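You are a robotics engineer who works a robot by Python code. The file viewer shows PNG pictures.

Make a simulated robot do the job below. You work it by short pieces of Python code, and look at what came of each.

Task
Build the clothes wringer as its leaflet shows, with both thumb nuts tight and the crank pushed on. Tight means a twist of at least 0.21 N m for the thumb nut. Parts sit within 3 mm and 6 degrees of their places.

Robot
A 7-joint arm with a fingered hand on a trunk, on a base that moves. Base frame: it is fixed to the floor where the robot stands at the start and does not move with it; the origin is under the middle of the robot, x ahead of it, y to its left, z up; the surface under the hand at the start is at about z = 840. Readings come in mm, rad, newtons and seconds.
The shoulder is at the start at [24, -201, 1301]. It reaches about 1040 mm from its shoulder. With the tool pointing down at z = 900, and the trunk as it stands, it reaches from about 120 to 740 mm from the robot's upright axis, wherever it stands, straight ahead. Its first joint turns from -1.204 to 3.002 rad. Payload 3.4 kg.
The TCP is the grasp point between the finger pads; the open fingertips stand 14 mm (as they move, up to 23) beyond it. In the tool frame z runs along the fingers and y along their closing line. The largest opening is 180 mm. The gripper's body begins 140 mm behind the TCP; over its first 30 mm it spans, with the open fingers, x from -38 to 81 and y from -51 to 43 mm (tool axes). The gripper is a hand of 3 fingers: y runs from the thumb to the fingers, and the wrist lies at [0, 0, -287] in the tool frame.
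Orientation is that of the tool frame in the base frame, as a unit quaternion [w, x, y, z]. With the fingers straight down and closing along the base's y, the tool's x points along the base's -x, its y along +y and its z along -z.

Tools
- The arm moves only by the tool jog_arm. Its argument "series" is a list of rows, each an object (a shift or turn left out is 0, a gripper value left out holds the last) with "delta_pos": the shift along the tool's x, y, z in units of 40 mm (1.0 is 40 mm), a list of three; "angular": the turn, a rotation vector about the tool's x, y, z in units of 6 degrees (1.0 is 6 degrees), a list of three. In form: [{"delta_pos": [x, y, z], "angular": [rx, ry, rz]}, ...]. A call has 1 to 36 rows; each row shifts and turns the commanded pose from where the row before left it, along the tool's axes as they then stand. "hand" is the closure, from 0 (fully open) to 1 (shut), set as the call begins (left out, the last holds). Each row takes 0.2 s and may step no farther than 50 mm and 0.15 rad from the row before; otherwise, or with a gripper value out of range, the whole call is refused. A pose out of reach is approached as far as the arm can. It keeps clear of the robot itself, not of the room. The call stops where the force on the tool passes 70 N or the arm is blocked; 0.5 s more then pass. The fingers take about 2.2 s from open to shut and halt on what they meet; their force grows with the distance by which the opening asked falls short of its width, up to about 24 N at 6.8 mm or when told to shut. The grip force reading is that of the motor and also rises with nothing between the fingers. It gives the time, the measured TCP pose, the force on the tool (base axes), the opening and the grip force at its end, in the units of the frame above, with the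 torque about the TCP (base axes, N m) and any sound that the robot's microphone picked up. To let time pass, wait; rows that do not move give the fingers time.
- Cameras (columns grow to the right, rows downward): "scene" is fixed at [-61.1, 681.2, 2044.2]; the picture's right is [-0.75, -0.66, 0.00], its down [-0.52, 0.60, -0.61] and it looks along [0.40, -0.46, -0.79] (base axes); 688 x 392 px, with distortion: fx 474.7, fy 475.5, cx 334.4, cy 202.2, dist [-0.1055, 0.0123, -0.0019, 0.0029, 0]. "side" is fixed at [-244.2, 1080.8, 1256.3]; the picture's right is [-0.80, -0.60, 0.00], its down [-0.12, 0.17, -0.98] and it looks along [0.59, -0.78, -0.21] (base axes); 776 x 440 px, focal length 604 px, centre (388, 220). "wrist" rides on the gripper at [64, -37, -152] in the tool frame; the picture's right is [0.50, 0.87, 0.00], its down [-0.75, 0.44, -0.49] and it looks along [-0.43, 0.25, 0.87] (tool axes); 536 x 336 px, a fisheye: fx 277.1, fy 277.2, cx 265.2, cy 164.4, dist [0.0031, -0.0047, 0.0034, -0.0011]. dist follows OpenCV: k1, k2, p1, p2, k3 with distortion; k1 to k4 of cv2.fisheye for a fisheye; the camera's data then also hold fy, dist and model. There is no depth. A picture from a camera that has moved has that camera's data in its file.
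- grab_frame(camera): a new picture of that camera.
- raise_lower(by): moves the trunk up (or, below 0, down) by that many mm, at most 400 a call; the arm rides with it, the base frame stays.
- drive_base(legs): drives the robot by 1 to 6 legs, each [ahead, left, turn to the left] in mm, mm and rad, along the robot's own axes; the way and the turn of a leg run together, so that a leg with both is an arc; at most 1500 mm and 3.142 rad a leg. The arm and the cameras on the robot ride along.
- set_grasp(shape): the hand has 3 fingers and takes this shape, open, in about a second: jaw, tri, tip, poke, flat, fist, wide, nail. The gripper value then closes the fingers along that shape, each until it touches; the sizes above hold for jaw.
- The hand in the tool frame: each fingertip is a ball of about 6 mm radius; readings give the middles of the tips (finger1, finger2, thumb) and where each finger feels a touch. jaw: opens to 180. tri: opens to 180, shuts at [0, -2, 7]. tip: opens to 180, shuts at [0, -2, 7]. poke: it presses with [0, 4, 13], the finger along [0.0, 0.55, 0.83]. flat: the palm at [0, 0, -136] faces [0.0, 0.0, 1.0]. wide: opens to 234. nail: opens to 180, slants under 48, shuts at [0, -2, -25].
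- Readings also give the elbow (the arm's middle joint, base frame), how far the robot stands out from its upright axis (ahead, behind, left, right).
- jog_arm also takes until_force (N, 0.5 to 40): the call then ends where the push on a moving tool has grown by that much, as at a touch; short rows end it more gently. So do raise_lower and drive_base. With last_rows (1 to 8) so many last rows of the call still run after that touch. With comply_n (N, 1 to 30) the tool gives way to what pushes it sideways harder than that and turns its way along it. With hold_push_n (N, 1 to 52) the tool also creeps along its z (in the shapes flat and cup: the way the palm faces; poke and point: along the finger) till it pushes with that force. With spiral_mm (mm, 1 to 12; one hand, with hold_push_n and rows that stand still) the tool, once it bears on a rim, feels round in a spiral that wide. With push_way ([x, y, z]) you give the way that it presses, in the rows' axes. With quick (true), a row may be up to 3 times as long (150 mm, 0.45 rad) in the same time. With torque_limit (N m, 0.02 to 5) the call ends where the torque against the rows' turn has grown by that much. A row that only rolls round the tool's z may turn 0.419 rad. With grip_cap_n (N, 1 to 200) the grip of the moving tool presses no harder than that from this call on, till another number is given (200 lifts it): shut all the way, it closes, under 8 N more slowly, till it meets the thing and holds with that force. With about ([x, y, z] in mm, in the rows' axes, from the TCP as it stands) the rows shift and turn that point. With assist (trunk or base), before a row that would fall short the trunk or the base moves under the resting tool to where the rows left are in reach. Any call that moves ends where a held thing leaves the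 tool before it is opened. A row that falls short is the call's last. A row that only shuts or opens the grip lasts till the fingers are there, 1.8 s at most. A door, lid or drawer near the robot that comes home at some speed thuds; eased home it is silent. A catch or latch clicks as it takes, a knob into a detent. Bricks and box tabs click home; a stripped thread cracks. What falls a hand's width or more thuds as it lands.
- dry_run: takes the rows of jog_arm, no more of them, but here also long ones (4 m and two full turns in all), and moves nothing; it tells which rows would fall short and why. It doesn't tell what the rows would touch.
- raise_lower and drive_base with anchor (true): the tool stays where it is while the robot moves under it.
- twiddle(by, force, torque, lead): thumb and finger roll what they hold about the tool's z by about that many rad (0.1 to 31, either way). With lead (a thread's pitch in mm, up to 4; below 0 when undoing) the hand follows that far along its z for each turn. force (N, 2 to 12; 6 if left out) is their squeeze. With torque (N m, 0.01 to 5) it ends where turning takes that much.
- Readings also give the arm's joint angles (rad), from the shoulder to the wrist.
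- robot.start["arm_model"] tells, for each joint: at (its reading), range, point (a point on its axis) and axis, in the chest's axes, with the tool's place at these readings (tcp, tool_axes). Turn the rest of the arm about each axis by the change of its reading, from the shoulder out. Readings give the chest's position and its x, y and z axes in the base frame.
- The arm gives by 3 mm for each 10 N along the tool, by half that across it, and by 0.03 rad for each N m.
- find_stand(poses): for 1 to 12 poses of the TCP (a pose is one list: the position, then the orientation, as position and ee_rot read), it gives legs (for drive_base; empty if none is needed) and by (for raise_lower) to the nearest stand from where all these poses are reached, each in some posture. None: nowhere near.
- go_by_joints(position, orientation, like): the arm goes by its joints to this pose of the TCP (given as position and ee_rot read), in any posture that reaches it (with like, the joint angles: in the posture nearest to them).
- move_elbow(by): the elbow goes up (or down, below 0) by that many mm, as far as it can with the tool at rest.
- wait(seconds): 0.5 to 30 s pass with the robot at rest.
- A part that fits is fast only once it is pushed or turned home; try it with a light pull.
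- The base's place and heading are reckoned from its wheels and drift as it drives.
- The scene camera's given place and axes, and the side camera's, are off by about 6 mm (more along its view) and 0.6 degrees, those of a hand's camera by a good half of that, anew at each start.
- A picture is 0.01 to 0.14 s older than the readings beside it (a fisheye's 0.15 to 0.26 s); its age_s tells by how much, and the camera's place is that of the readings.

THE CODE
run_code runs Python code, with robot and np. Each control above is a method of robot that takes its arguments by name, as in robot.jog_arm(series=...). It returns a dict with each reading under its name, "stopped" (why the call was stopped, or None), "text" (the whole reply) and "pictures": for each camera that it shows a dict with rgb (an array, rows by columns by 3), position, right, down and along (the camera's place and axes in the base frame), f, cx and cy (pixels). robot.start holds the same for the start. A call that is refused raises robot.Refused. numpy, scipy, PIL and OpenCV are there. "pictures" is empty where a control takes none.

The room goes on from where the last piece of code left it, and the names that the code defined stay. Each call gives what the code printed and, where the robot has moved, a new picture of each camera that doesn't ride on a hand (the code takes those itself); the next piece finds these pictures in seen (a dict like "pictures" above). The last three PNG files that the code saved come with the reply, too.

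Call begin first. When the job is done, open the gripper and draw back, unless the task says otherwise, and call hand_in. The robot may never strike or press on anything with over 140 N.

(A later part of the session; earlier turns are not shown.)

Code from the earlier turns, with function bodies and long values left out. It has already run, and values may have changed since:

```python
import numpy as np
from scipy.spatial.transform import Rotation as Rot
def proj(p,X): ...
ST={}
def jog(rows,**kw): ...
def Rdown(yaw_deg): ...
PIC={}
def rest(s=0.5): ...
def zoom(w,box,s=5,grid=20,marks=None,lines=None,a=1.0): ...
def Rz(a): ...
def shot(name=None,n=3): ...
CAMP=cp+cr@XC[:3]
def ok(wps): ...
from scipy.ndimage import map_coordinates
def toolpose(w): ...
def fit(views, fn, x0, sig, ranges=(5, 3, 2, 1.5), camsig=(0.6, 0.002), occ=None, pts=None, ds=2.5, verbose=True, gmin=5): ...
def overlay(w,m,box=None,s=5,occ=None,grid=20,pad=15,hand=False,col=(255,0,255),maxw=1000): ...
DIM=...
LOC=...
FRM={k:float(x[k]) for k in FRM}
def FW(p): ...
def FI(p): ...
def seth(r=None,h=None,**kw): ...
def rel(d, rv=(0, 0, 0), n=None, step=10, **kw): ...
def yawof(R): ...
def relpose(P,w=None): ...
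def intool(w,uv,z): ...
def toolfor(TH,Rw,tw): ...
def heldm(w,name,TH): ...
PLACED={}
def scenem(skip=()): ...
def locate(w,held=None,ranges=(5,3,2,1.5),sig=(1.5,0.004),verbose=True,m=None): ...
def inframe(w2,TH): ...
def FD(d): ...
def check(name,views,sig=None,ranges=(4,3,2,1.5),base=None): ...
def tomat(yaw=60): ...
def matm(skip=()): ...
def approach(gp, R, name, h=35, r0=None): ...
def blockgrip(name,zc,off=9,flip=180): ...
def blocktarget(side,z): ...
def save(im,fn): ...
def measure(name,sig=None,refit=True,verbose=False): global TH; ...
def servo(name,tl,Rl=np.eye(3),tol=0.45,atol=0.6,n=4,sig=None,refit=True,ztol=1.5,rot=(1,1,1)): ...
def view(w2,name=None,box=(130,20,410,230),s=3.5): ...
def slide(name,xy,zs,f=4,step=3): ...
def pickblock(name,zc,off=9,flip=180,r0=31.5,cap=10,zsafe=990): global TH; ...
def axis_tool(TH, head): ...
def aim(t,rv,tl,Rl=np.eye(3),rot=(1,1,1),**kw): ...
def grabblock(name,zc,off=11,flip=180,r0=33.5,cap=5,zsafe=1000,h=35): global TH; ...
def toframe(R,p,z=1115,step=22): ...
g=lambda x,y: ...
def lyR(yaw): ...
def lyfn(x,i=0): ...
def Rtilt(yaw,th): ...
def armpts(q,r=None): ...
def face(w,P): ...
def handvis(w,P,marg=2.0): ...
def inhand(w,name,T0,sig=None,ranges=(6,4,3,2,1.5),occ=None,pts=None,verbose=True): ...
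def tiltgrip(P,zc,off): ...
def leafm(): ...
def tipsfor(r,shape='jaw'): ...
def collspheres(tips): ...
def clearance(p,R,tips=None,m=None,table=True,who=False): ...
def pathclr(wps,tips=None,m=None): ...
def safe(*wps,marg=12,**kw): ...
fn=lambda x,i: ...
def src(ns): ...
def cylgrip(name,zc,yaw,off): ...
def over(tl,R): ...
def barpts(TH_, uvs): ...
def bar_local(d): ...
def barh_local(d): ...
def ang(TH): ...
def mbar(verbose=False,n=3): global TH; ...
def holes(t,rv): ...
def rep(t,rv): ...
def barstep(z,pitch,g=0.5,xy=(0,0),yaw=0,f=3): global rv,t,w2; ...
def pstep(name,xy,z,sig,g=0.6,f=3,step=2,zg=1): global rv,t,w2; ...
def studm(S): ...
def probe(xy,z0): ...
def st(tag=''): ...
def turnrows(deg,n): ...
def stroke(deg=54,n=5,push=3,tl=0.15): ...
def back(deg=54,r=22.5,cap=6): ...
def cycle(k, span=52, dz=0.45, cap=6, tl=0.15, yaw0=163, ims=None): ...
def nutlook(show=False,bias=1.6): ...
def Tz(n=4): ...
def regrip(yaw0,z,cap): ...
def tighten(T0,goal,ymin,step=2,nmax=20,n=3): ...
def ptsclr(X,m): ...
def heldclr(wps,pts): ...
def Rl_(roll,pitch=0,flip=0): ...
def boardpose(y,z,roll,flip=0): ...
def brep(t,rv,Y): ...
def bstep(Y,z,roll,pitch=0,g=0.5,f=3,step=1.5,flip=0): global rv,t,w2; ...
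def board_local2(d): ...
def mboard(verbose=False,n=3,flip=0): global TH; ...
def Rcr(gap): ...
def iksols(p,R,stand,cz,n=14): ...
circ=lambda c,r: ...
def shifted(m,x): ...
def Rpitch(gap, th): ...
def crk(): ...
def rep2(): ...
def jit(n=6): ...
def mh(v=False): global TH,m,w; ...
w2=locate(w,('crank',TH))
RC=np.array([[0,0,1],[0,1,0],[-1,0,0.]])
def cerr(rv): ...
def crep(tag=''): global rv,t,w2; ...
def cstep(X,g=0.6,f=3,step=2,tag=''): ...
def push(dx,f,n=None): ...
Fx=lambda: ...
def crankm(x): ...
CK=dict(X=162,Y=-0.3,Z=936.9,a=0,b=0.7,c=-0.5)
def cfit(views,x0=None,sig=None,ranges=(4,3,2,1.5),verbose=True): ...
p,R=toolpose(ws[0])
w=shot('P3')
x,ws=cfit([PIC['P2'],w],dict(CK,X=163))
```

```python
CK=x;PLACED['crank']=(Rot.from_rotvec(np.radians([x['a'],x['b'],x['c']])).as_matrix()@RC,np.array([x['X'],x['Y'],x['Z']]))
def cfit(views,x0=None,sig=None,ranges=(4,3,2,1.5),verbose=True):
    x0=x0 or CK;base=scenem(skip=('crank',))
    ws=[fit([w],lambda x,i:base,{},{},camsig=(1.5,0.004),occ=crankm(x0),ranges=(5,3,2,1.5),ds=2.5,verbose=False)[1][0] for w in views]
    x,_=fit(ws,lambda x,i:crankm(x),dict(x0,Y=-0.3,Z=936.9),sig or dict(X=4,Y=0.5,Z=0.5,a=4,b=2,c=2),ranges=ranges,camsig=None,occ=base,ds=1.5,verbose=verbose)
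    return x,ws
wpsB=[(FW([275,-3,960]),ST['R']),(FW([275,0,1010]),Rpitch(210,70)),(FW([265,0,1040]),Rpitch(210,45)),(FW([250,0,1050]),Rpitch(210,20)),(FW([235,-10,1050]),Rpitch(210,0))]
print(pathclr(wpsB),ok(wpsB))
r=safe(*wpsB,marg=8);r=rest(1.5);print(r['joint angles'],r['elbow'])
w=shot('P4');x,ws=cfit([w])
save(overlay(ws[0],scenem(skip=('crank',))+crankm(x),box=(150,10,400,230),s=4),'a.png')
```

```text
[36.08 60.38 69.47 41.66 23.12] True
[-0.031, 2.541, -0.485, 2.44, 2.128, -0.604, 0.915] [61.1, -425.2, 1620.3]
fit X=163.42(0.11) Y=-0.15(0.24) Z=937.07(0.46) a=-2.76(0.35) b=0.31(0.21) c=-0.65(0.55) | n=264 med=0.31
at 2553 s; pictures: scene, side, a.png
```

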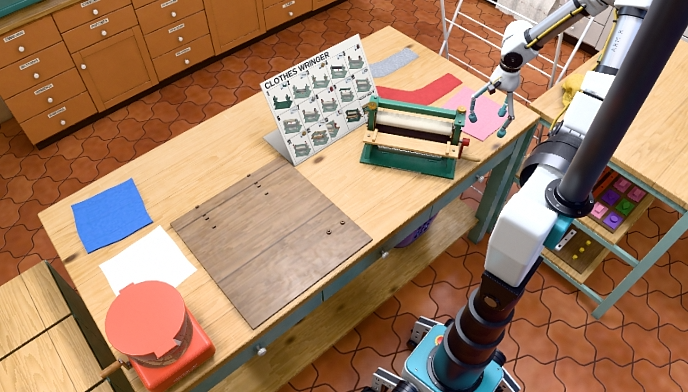

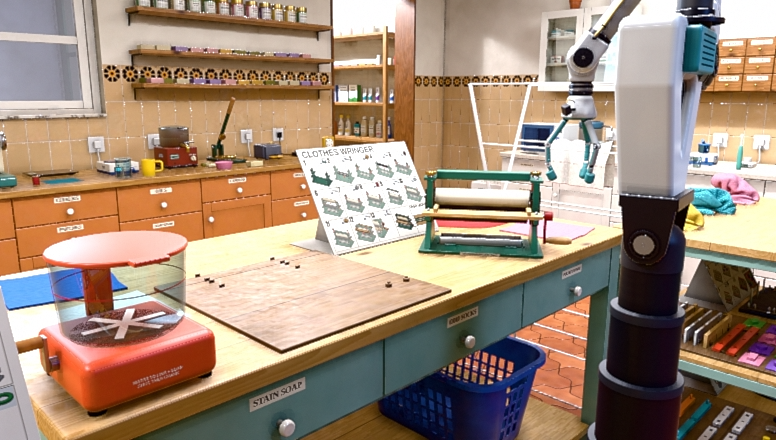

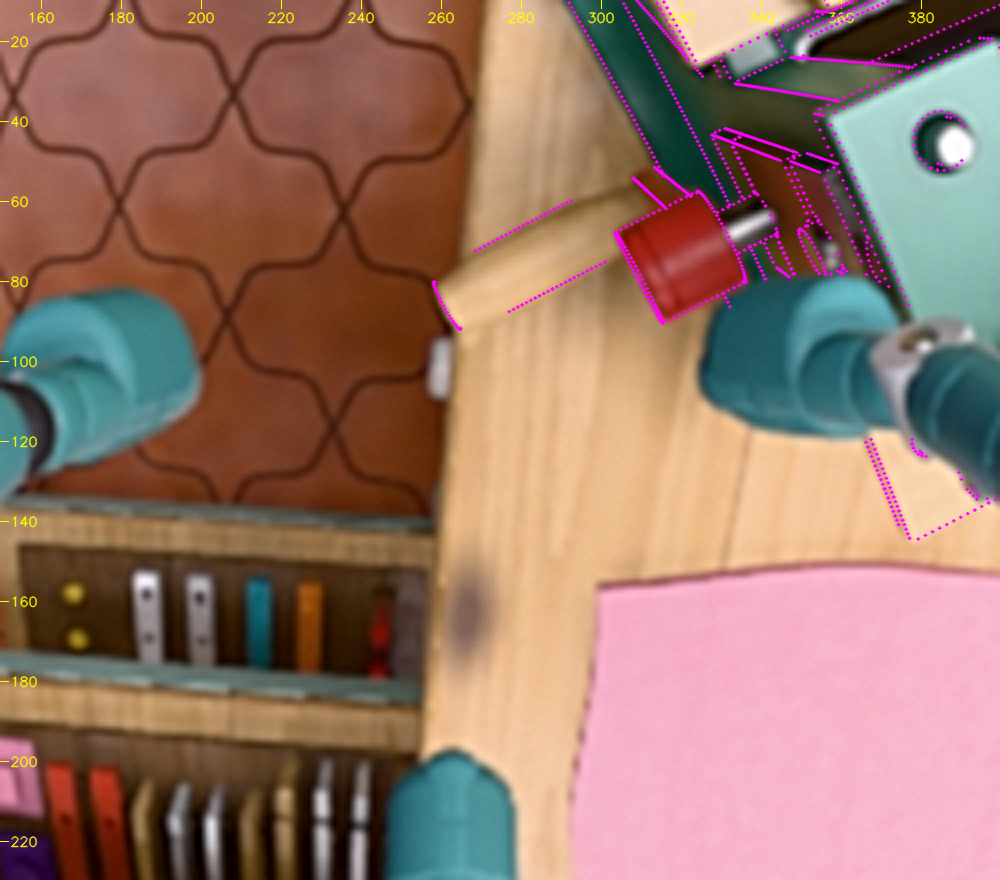

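```python
save(zoom(w,(290,20,380,100),s=11),'a.png')
# look at the left end from above, camera just outside the end
R1=Rdown(147);cam=FW([-185,-10,0]);p1=np.r_[(cam-R1@CAMP)[:2],1090.]
print(FI(p1))
for yw in(147,120,90,60,30,0,-33):
    R1=Rdown(yw);p1=np.r_[(cam-R1@CAMP)[:2],1085.]
    wps=[(FW([215,-40,1100]),Rpitch(210,0)),(FW([0,-80,1100]),Rdown((yw-33)/2)),(p1,R1)]
    print(yw,FI(p1).round(0),pathclr(wps).round(0),ok(wps))
```

```text
[-221.74  -70.74 1089.57]
147 [-222.  -71. 1085.] [22. 35. 24.] True
120 [-245.  -47. 1085.] [22. 35. 24.] True
90 [-256.  -12. 1085.] [22. 35. 24.] True
60 [-248.   24. 1085.] [22. 35. 23.] True
30 [-222.   50. 1085.] [22. 35. 23.] True
0 [-187.   61. 1085.] [22. 35. 22.] True
-33 [-148.   51. 1085.] [22. 35. 19.] True
at 2553 s; pictures: scene, side, a.png
```

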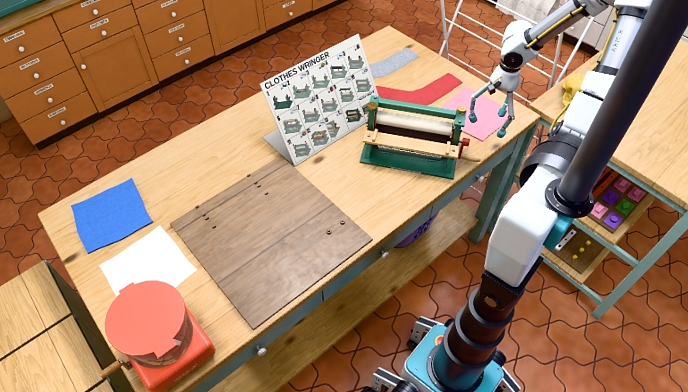

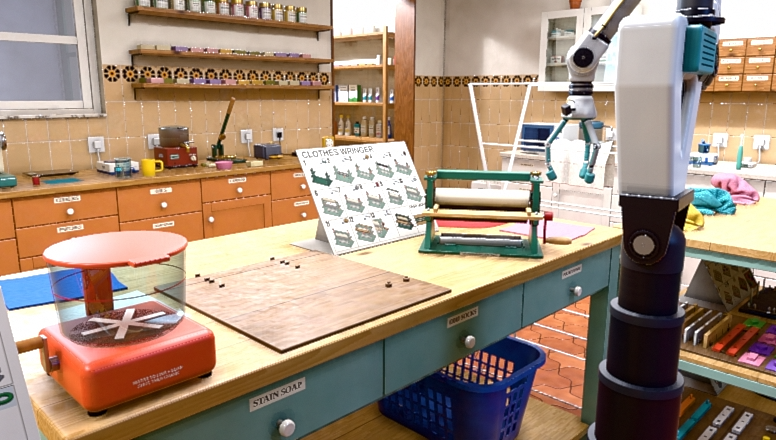

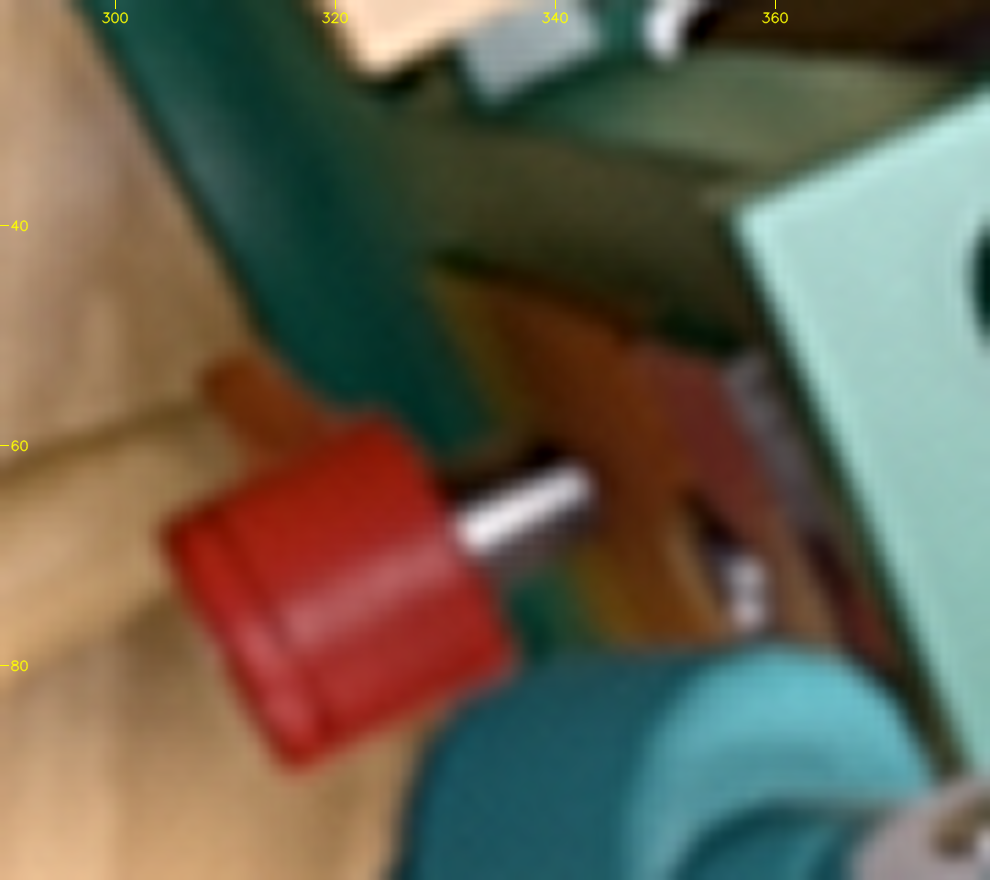

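```python
R1=Rdown(135);p1=np.r_[(FW([-190,-10,0])-R1@CAMP)[:2],1075.]
r=safe((FW([235,-30,1110]),Rpitch(210,0)),(FW([60,-60,1110]),Rdown(10)),(FW([-100,-90,1105]),Rdown(75)),(p1,R1));r=rest(1.5);print(r['joint angles'],r['elbow'])
w=shot('P5');w2=locate(w)
uv=proj(w2,FW([-155,0,937])[None])[0];print(uv)
box=(uv[0]-45,uv[1]-40,uv[0]+45,uv[1]+40)
save(overlay(w2,scenem(),box=box,s=11),'a.png');save(zoom(w2,box,s=11),'b.png');save(overlay(w2,scenem(),box=(0,0,536,336),s=2),'c.png')
```

```text
[1.63, 0.527, -1.534, 1.295, 1.59, -1.642, -1.576] [369.2, -356.5, 1338.2]
fit  | n=283 med=0.39
[283.18  -5.41]
at 2565 s; pictures: scene, side, a.png, b.png, c.png
```

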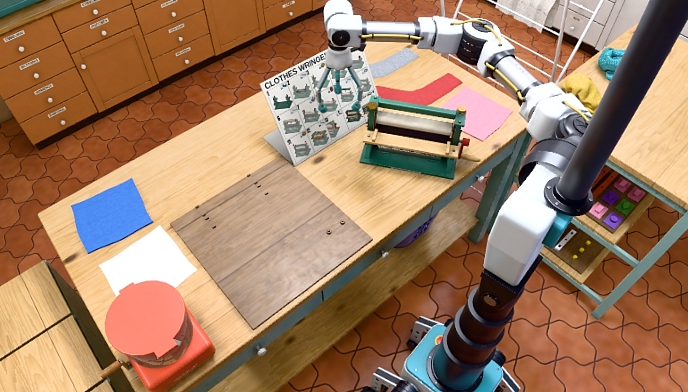

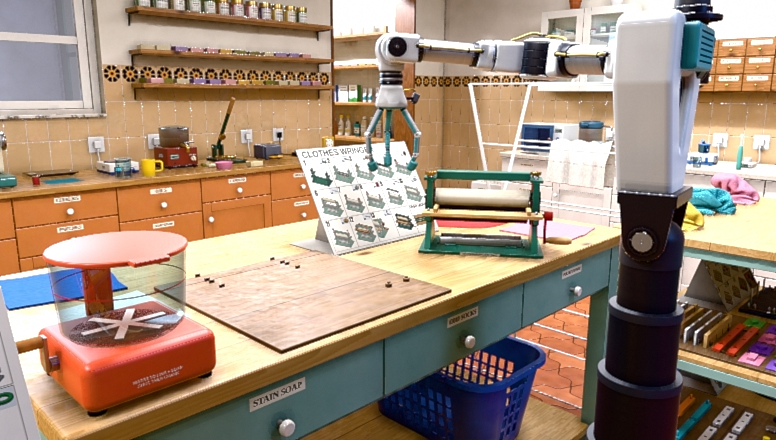

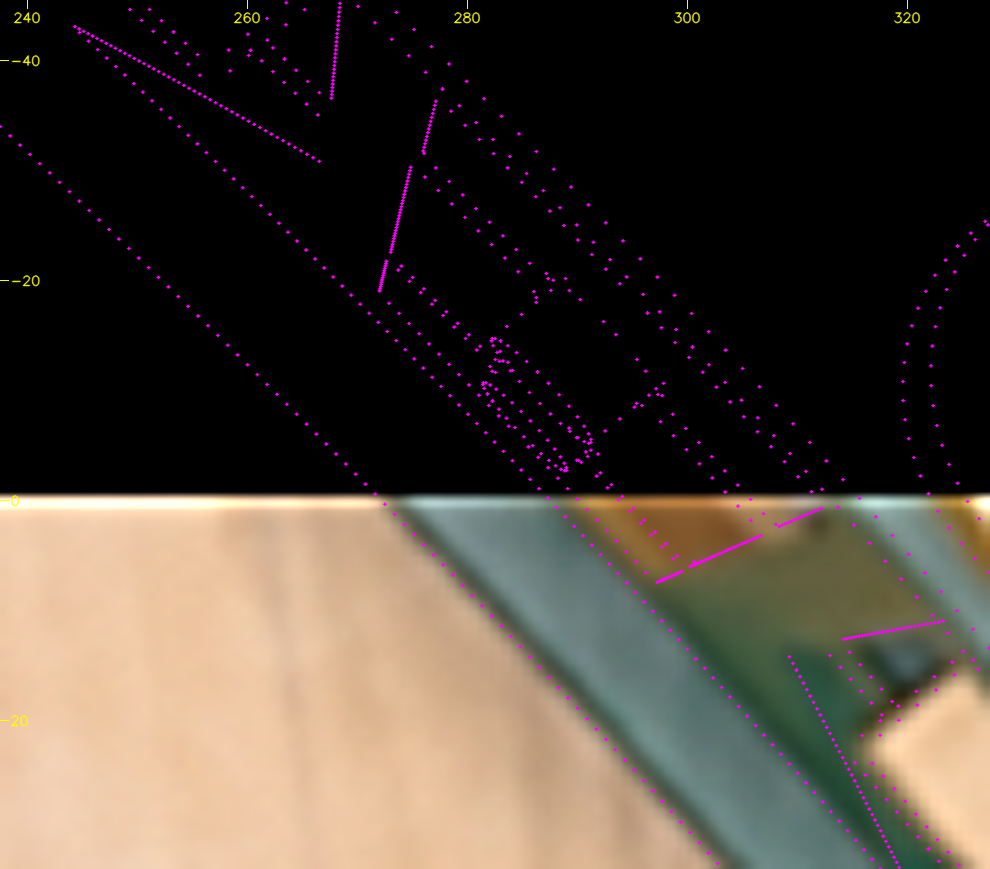

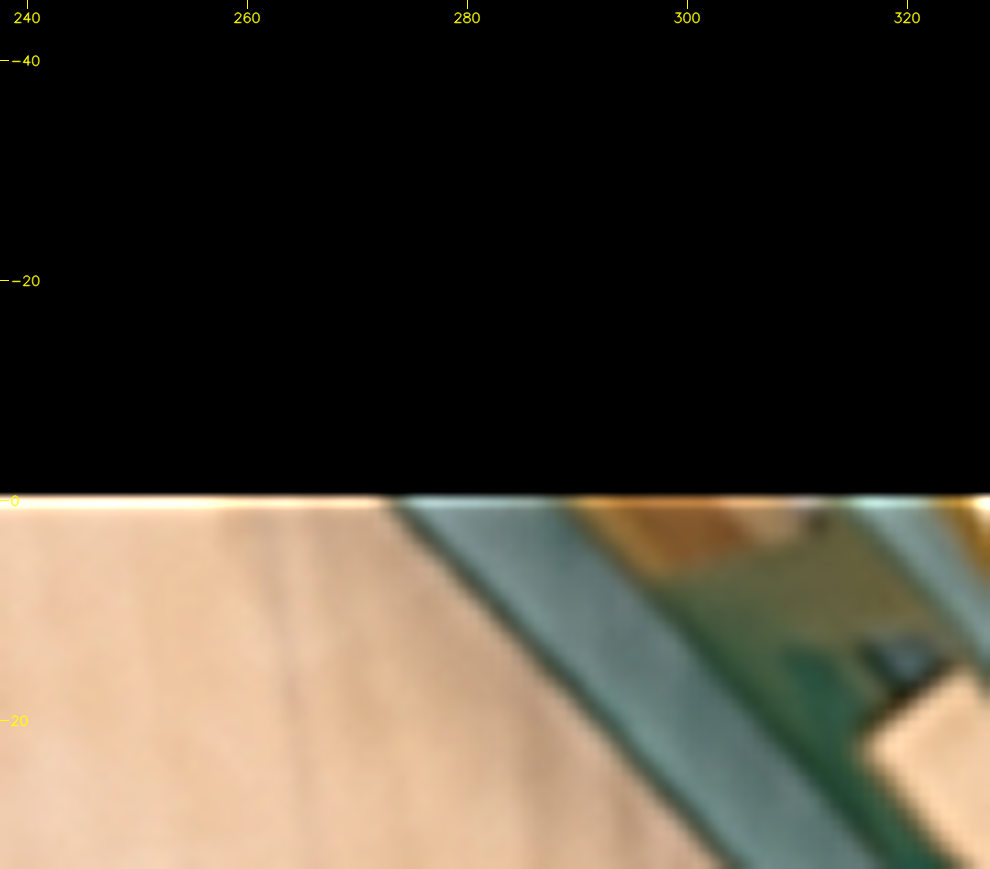

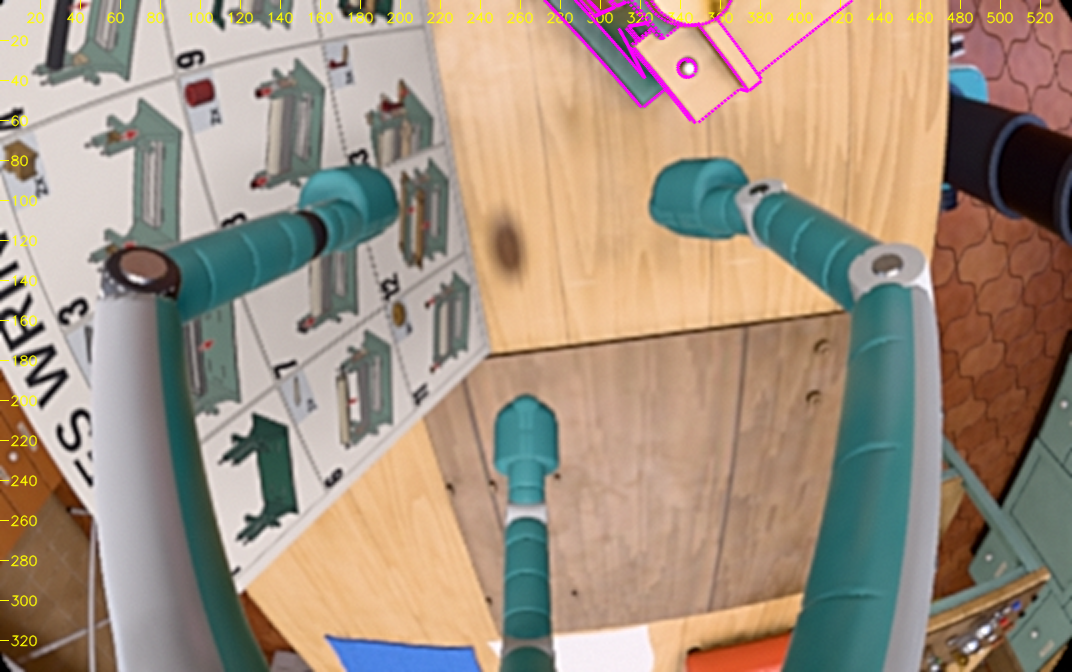

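```python
R1=Rdown(-3);p1=np.r_[(FW([-185,-95,0])-R1@CAMP)[:2],1080.];print(FI(p1))
r=safe((FW([-205,-60,1090]),Rdown(65)),(p1,R1));r=rest(1.5);print(r['joint angles'],r['elbow'])
w=shot('P5');w2=locate(w)
uv=proj(w2,FW([-145,0,945])[None])[0];print(uv)
box=(uv[0]-45,uv[1]-40,uv[0]+45,uv[1]+40)
save(overlay(w2,scenem(),box=box,s=11),'a.png');save(zoom(w2,box,s=11),'b.png');save(overlay(w2,scenem(),box=(0,0,536,336),s=2),'c.png')
```

```text
[-183.55  -24.03 1079.57]
[1.534, 0.688, -1.421, 1.45, 1.522, -1.691, 0.819] [336.3, -412.5, 1330.8]
fit  | n=1642 med=0.34
[227.55 111.64]
at 2572 s; pictures: scene, side, a.png, b.png, c.png
```

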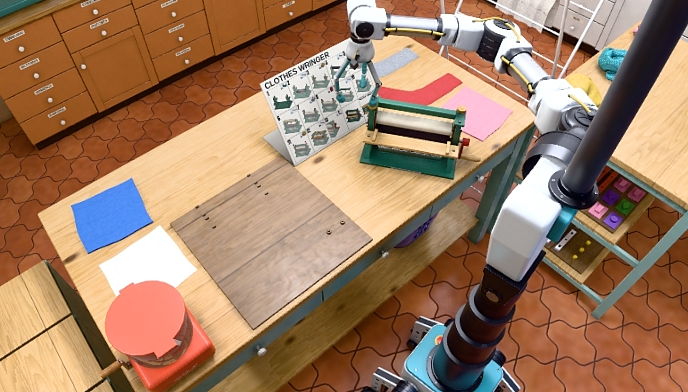

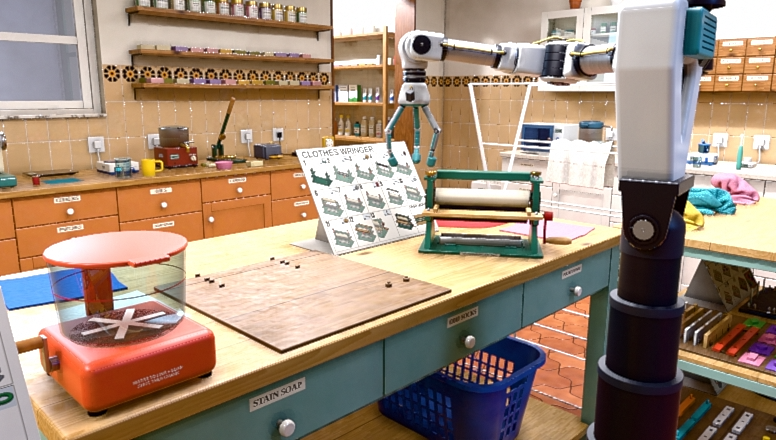

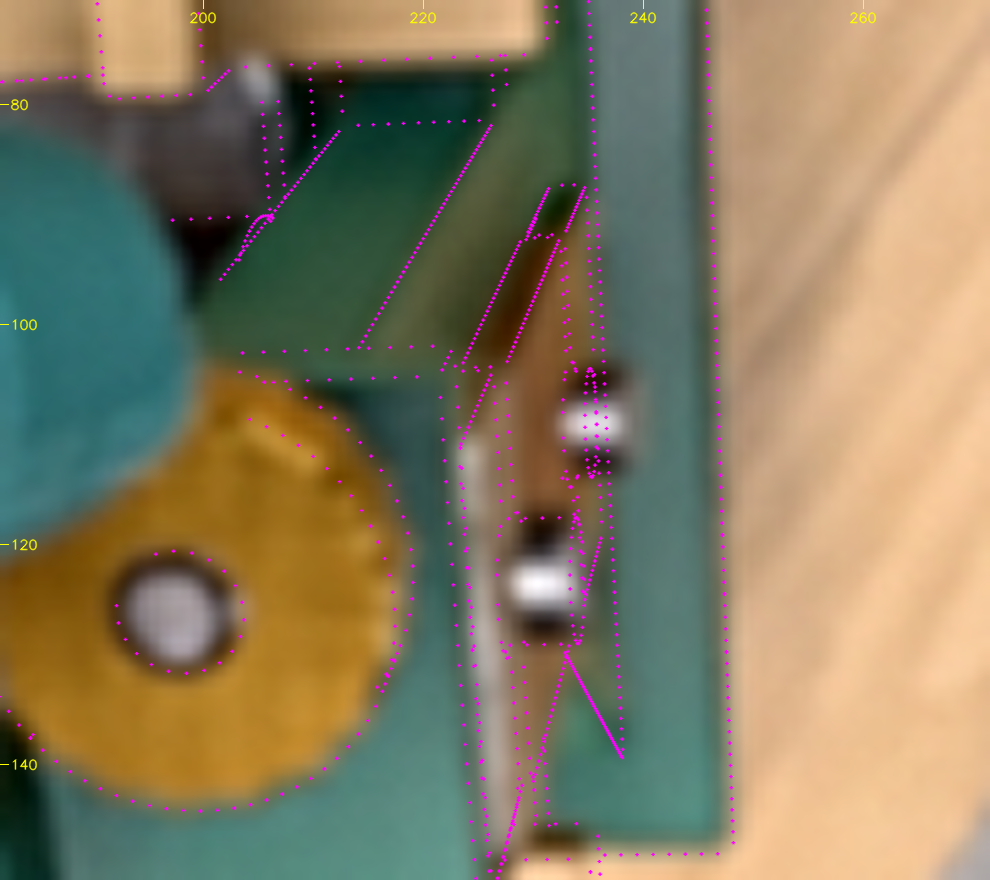

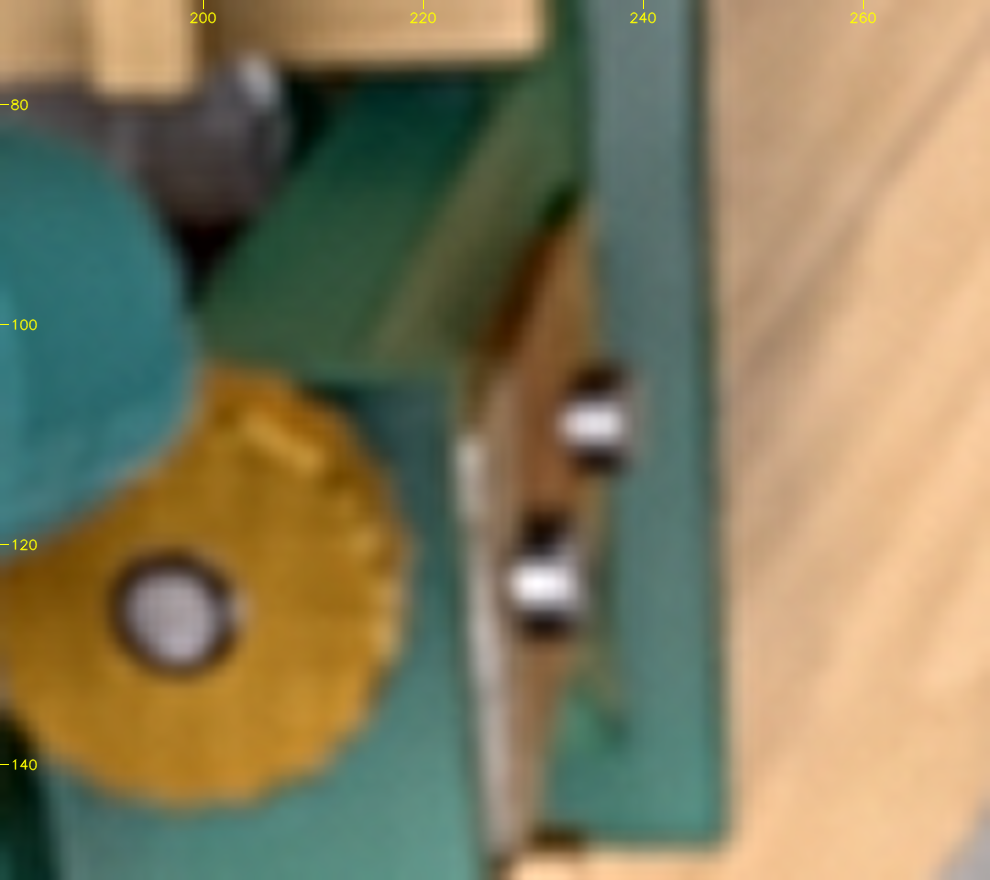

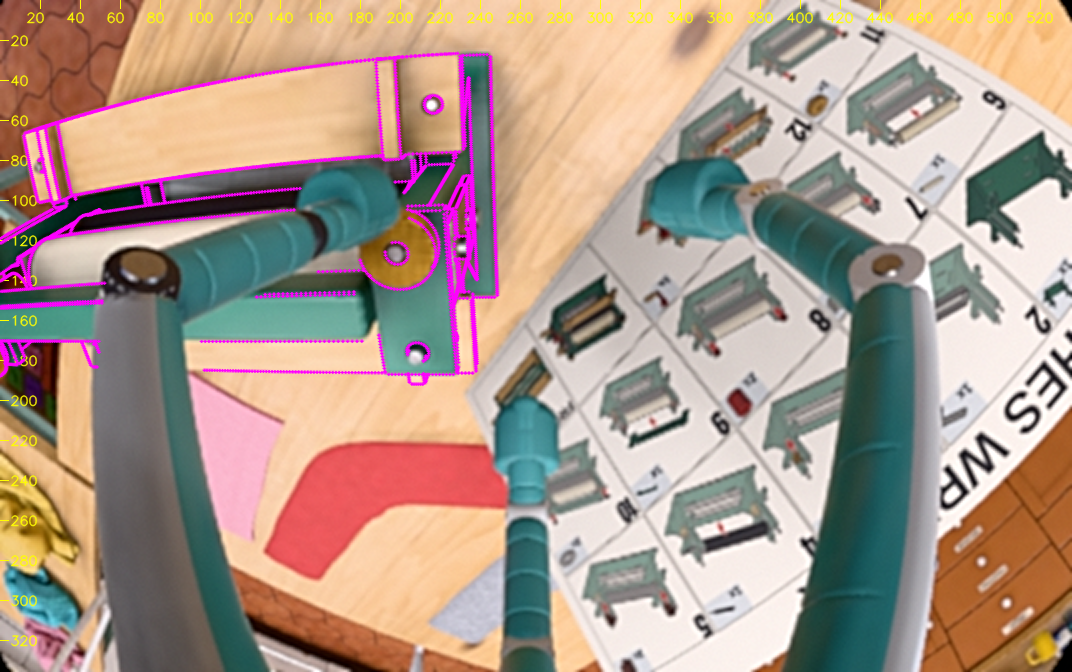

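```python
def prof(w2,Y,Z,Xs,dy=1.5):
    g_=w2['rgb'].astype(float).mean(2);out=[]
    for X in Xs:
        uv=proj(w2,np.array([FW([X,Y+d,Z]) for d in np.linspace(-dy,dy,5)]));out.append(map_coordinates(g_,[uv[:,1],uv[:,0]],order=3).mean())
    return np.array(out)
Xs=np.arange(-146,-162,-1.0)
print(Xs);print(prof(w2,-0.3,937,Xs).round(0));print(prof(w2,-0.3,982,Xs).round(0))
print(prof(w2,-4.3,936,Xs,0.5).round(0));print(prof(w2,-4.3,981,Xs,0.5).round(0))
print(PLACED['cream'][1],{k:PLACED[k][1].round(1) for k in PLACED})
# the leaflet's view from above, rectified from this picture
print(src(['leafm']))
```

```text
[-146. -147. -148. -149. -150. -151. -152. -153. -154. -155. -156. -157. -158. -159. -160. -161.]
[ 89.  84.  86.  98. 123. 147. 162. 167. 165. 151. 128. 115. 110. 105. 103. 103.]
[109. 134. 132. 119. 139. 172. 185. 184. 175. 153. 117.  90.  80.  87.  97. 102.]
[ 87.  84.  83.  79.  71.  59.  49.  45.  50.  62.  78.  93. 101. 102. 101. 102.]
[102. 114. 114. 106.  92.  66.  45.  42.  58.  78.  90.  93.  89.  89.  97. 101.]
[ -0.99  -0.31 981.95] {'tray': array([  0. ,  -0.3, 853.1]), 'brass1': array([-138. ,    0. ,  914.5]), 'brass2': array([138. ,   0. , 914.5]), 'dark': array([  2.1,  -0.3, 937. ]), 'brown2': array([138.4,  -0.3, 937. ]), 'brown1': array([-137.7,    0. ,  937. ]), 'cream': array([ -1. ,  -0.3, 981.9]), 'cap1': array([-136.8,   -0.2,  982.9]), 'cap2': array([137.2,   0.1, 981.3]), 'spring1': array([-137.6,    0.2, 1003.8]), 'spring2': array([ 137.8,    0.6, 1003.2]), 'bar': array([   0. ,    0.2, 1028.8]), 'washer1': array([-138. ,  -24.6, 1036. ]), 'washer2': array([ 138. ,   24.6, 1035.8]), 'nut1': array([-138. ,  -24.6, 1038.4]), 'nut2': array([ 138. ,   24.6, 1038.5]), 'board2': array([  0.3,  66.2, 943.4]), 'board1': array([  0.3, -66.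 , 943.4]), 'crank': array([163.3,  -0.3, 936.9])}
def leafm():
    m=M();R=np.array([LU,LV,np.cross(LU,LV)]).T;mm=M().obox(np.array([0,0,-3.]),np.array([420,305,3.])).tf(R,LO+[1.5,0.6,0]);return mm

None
at 2572 s; pictures: none, as the robot has not moved
```

```python
PLACED['dark']=(np.eye(3),np.array([-2.0,-0.3,937.]));CK=dict(X=163.4,Y=-0.3,Z=936.9,a=0,b=0.8,c=-0.4);PLACED['crank']=(RC,np.array([163.4,-0.3,936.9]))
wpsC=[(FW([-150,-50,1110]),Rdown(-3)),(FW([60,-60,1110]),Rdown(-15)),(FW([235,-30,1100]),Rpitch(210,0)),(FW([255,0,1080]),Rpitch(210,20)),(FW([270,0,1050]),Rpitch(210,45)),(FW([275,0,1010]),Rpitch(210,70)),(FW([270,0,960]),Rpitch(210,90))]
print(pathclr(wpsC),ok(wpsC))
r=safe(*wpsC[:3]);r=safe(*wpsC[3:]);print(r['joint angles'],r['elbow'])
seth(30)
wp=[(FW([262,0,937]),Rcr(210)),(FW([215,0,937]),Rcr(210))];print(pathclr(wp))
r=safe(*wp,marg=8,step=15);r=rest(2);print(r['joint angles'])
w=shot('P6');x,ws=cfit([w]);p,R=toolpose(ws[0]);print('TCP vision',FI(p),'kin',FI(ST['p']))
save(overlay(ws[0],scenem(skip=('crank',))+crankm(x),box=(140,30,380,240),s=4),'a.png')
```

```text
DRY: would fall short: row 7 (row 7: joint 4 at its end (1 is at the shoulder); short by 15.0 mm and 0.122 rad; another posture of the arm reaches the last pose; with assist the robot looks for a place from which the rows are in reach)
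[16.22 44.34 40.27 46.26 49.08 74.42 58.54] False
[2.054, 2.566, -2.321, 1.789, 2.827, -1.025, -0.927] [-245.8, -427.9, 1161.0]
[38.39 14.76]
[2.162, 2.519, -2.431, 1.791, 2.801, -0.93, -0.927]
fit X=163.88(0.31) Y=0.62(0.16) Z=937.49(0.16) a=-1.29(0.26) b=2.25(0.47) c=-0.72(0.22) | n=258 med=0.48
TCP vision [215.5    0.69 937.38] kin [215.39  -1.2  937.57]
at 2586 s; pictures: scene, side, a.png
```

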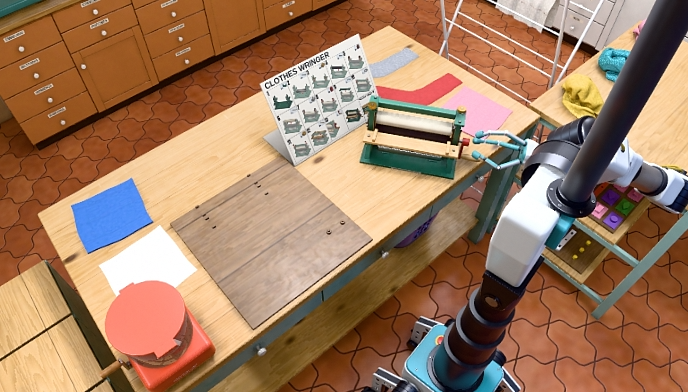

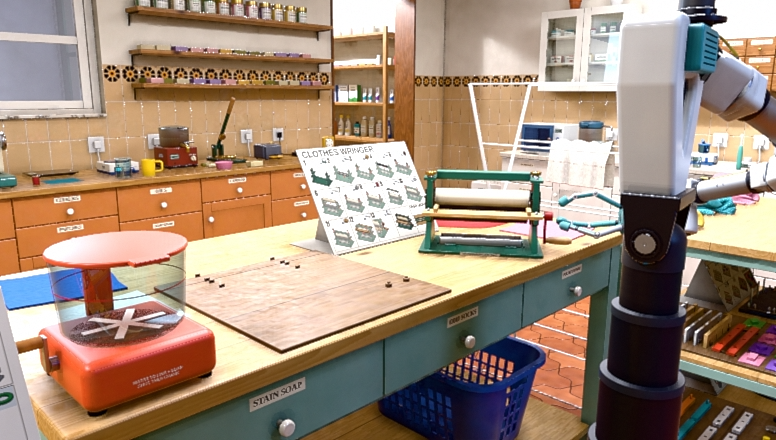

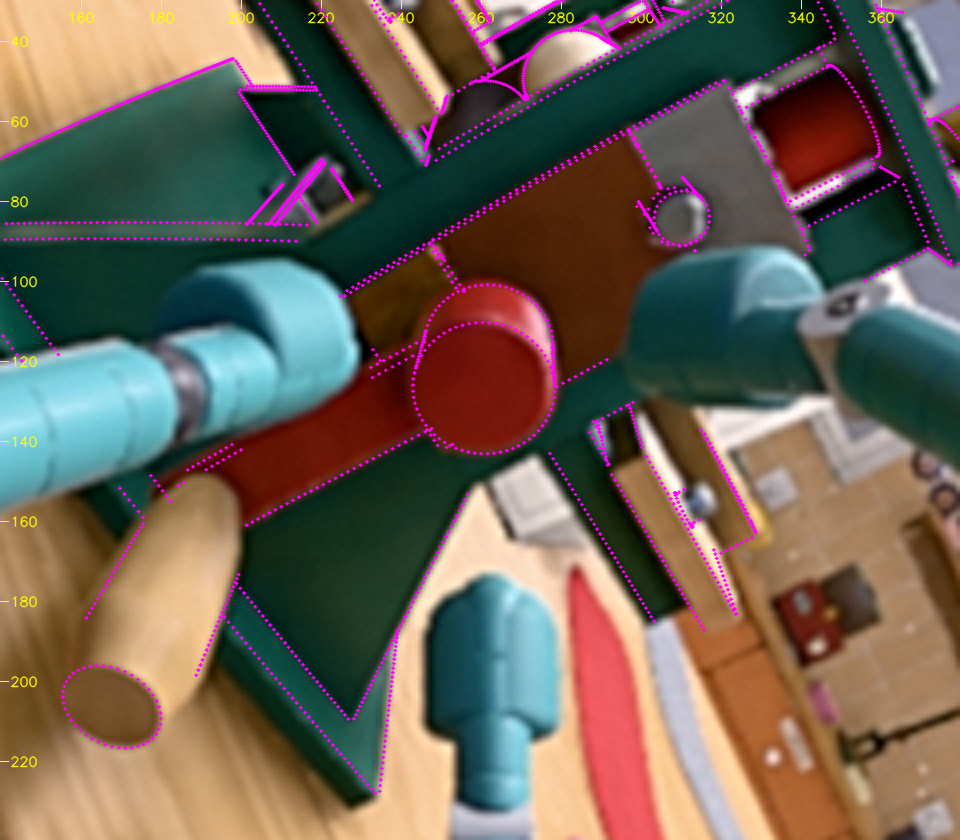

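```python
def hubtool(w2,x):
    p,R=toolpose(w2);return R.T@(FW([x['X']+13,x['Y'],x['Z']])-p)
e=hubtool(ws[0],x);print(e)
d=ST['R']@(e-[-0.5,0.5,7])
r=rel(d,step=4,until_force=2.5);print(r['stopped']);rest(1.5)
w=shot('P7');x,ws=cfit([w]);e=hubtool(ws[0],x);print('hub in tool',e)
if np.linalg.norm(e-[-0.5,0.5,7])>1.5:
    r=rel(ST['R']@(e-[-0.5,0.5,7])*0.7,step=2,until_force=2.5);rest(1);w=shot('P7');x,ws=cfit([w]);e=hubtool(ws[0],x);print('hub in tool',e)
r=jog([{}],hand=1.0,grip_cap_n=5);r=rest(1);print(Rz(FRM['fyaw']).T@np.array(r['mean force']),r['fingertips'],r.get('touch'))
r=jog([{}]*2,hand=1.0,grip_cap_n=11);r=rest(1);print(Rz(FRM['fyaw']).T@np.array(r['mean force']),r['fingertips'],r.get('touch'))
w=shot('P8');x,ws=cfit([w]);print(hubtool(ws[0],x),FI(toolpose(ws[0])[0]),FI(ST['p']))
save(overlay(ws[0],scenem(skip=('crank',))+crankm(x),box=(120,30,380,270),s=3.8),'a.png')
```

```text
[-0.04 -0.23 38.62]
None
fit X=164.11(0.22) Y=0.24(0.15) Z=937.20(0.15) a=-1.36(0.25) b=0.92(0.46) c=-0.70(0.20) | n=273 med=0.49
hub in tool [-0.72  0.54  5.42]
fit X=163.86(0.22) Y=0.44(0.16) Z=937.24(0.16) a=-1.48(0.26) b=1.78(0.44) c=-0.51(0.21) | n=282 med=0.47
hub in tool [-0.49  0.57  6.22]
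[-0.65 -0.99  0.19] [[14.2, 7.6, 7.6], [-15.3, 9.4, 7.2], [-0.1, -16.9, 7.1]] [[10.4, 5.1, 7.7], [-10.8, 6.1, 6.8], [-0.5, -12.7, 8.0]]
[-1.3  -1.15  0.59] [[13.7, 8.4, 7.0], [-15.0, 8.0, 6.6], [-0.4, -16.2, 7.1]] [[9.6, 7.5, 7.3], [-11.4, 6.6, 7.0], [-0.8, -12.5, 6.4]]
fit X=163.56(0.29) Y=0.15(0.17) Z=937.01(0.24) a=-0.71(0.30) b=2.66(0.47) c=-0.80(0.24) | n=182 med=0.37
[-0.94  0.35  6.1 ] [182.66  -0.64 937.61] [184.04  -1.17 937.87]
at 2597 s; pictures: scene, side, a.png
```

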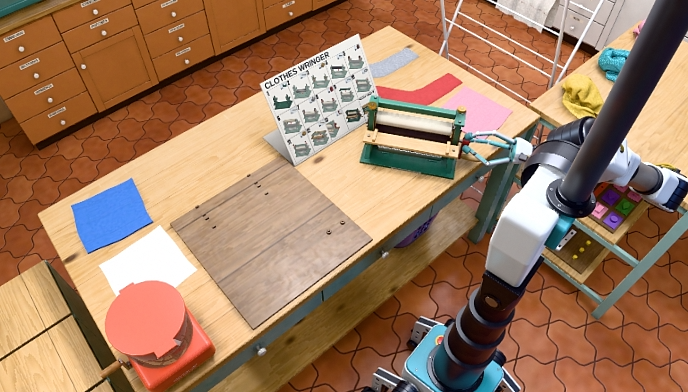

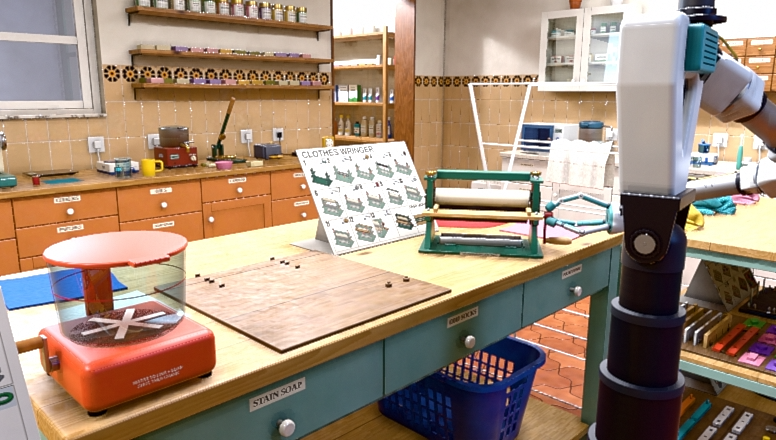

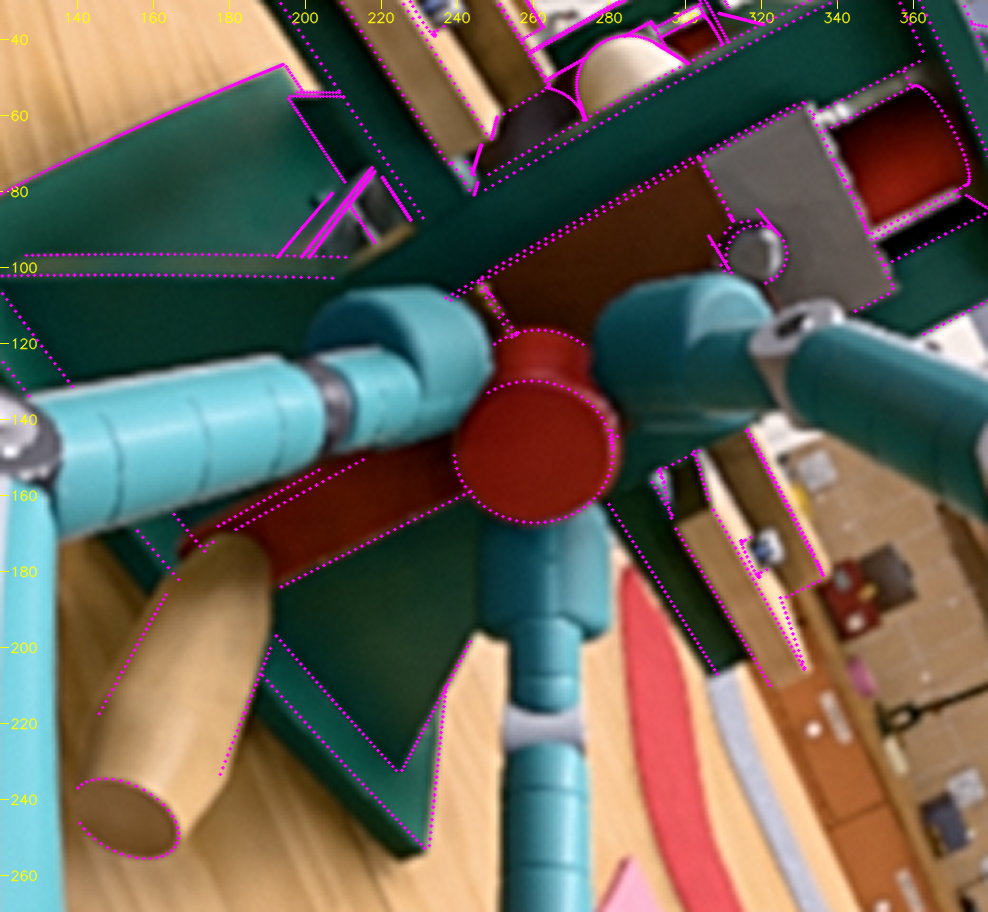

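```python
def lines(r): return [l for l in r['text'].split('\n') if l.split(':')[0] not in('clock','position','ee_rot','contact_force','mean force','wrist_torque','width','finger_force','shape','fingertips','touch','joint angles','elbow','trunk travel left (down, up)','robot x, y, heading','stands out','chest position','chest axes')]
def pull(dx,f=6):
    global x,ws
    r=rel(FD([dx,0,0]),step=0.75,until_force=f);L=lines(r);r=rest(1);L+=lines(r)
    w=shot('P9');x,ws=cfit([w],dict(CK,X=x['X']),verbose=False)
    print('TCP vis %.1f kin %.1f mouth %.1f'%(FI(toolpose(ws[0])[0])[0],FI(ST['p'])[0],x['X']),'b %.1f'%x['b'],'F',(Rz(FRM['fyaw']).T@np.array(r['mean force'])).round(1),L)
for i in range(5):
    pull(1.5)
    if Fx()<-7 or x['X']>169.5: break
save(overlay(ws[0],scenem(skip=('crank',))+crankm(x),box=(120,30,380,270),s=3.8),'a.png')
```

```text
TCP vis 183.3 kin 184.6 mouth 163.8 b 2.8 F [-3.2 -0.8  0.4] ["joints allow a turn about the tool's z of: [3.84, -2.094]"]
TCP vis 183.8 kin 183.4 mouth 163.8 b 2.9 F [-5.  -1.   0.1] ["joints allow a turn about the tool's z of: [3.84, -2.094]"]
TCP vis 185.1 kin 184.5 mouth 165.3 b 3.4 F [-4.9 -1.1  0.1] ["joints allow a turn about the tool's z of: [3.84, -2.094]"]
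TCP vis 185.9 kin 186.0 mouth 165.9 b 3.2 F [-5.9 -1.3  0. ] ["joints allow a turn about the tool's z of: [3.84, -2.094]"]
TCP vis 187.7 kin 187.6 mouth 167.5 b 2.8 F [-5.1 -0.4 -0.2] ["joints allow a turn about the tool's z of: [3.84, -2.094]"]
at 2608 s; pictures: scene, side, a.png
```

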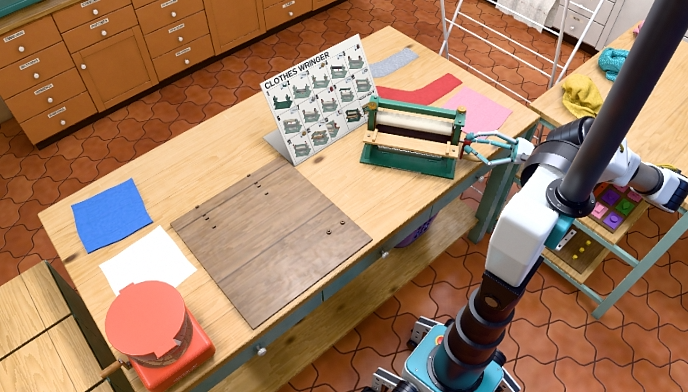

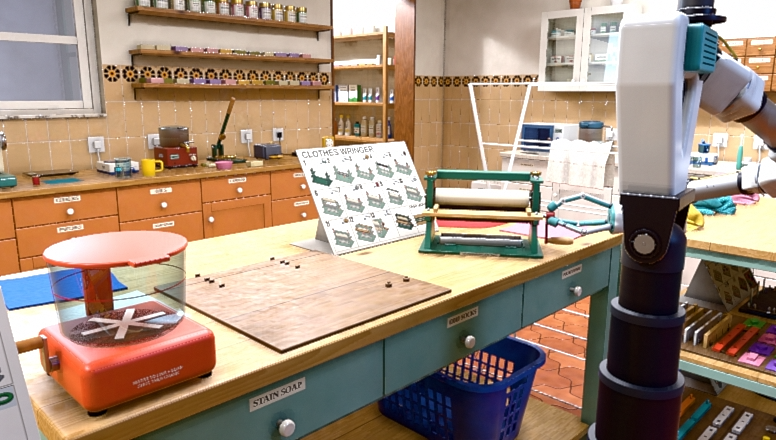

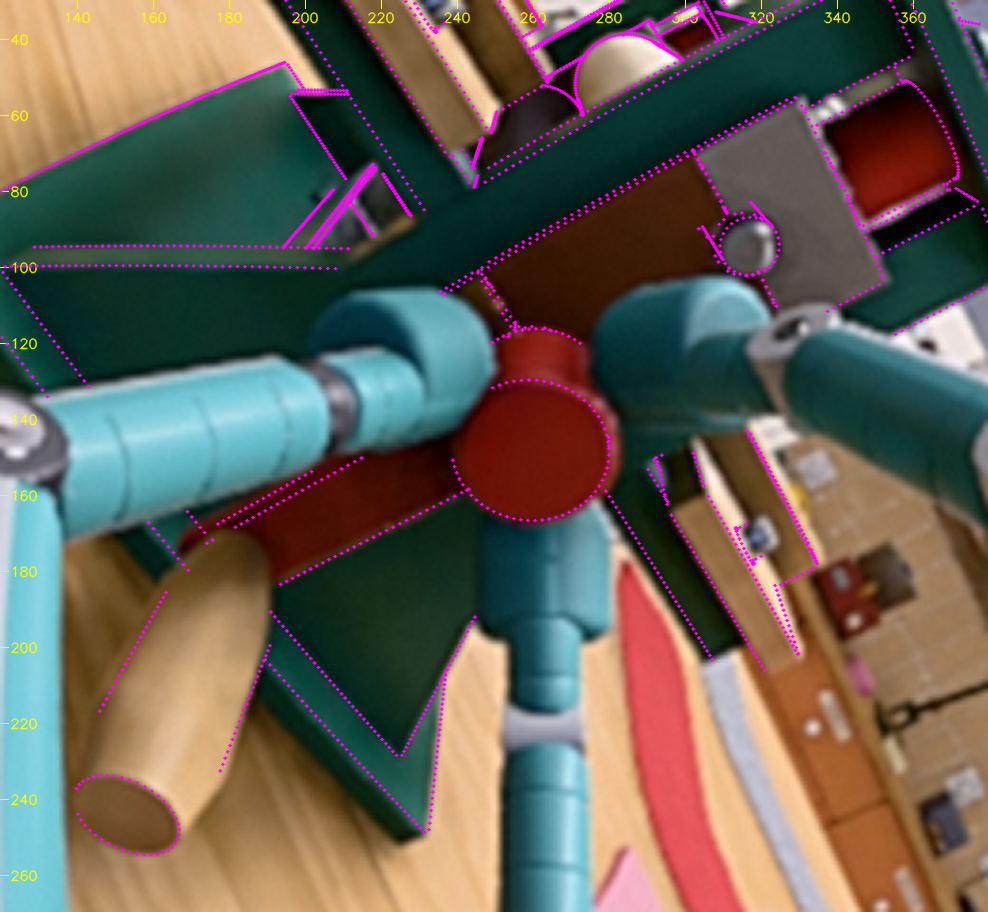

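```python
def avg(cam,n=6): 
    P_=[robot.grab_frame(camera=cam)['pictures'][cam] for i in range(n)];a=dict(P_[0]);a['rgb']=np.mean([q['rgb'].astype(float) for q in P_],0);return a
SA=avg('side');CA=avg('scene');WA=PIC['P9']
for i in range(3):
    pull(1.5)
    if Fx()<-7.5 or x['X']>170: break
SB=avg('side')
```

```text
TCP vis 188.7 kin 188.7 mouth 168.3 b 2.9 F [-7.1  0.3  0.1] ["joints allow a turn about the tool's z of: [3.84, -2.094]"]
at 2610 s; pictures: scene, side
```

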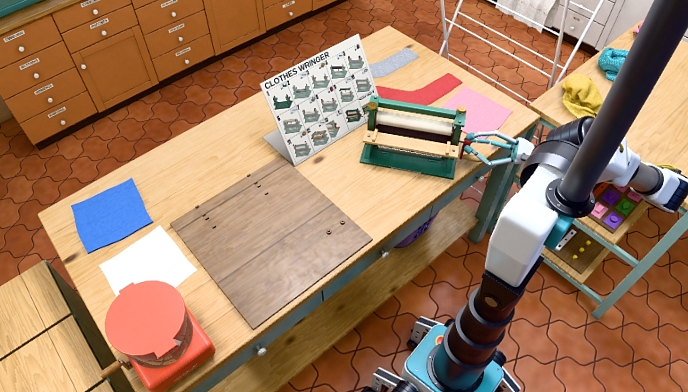

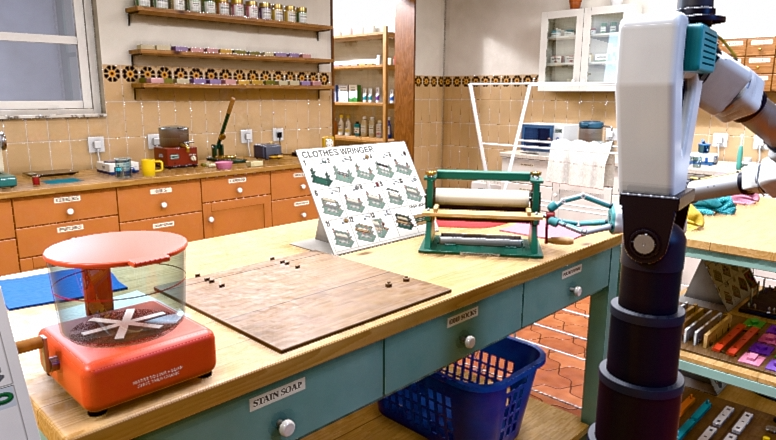

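```python
print(Fx(),x['X'])
for i in range(2):
    pull(1.5)
    if Fx()<-11 or x['X']>170.5: break
SB=avg('side');CB=avg('scene');WB=PIC['P9']
```

```text
-7.536817474413226 168.32801515987006
TCP vis 188.9 kin 189.0 mouth 168.3 b 2.8 F [-8.1 -0.2  0.1] ["joints allow a turn about the tool's z of: [3.84, -2.094]"]
TCP vis 188.9 kin 189.1 mouth 168.3 b 3.0 F [-9.7  0.   0. ] ["joints allow a turn about the tool's z of: [3.84, -2.094]"]
at 2615 s; pictures: scene, side
```

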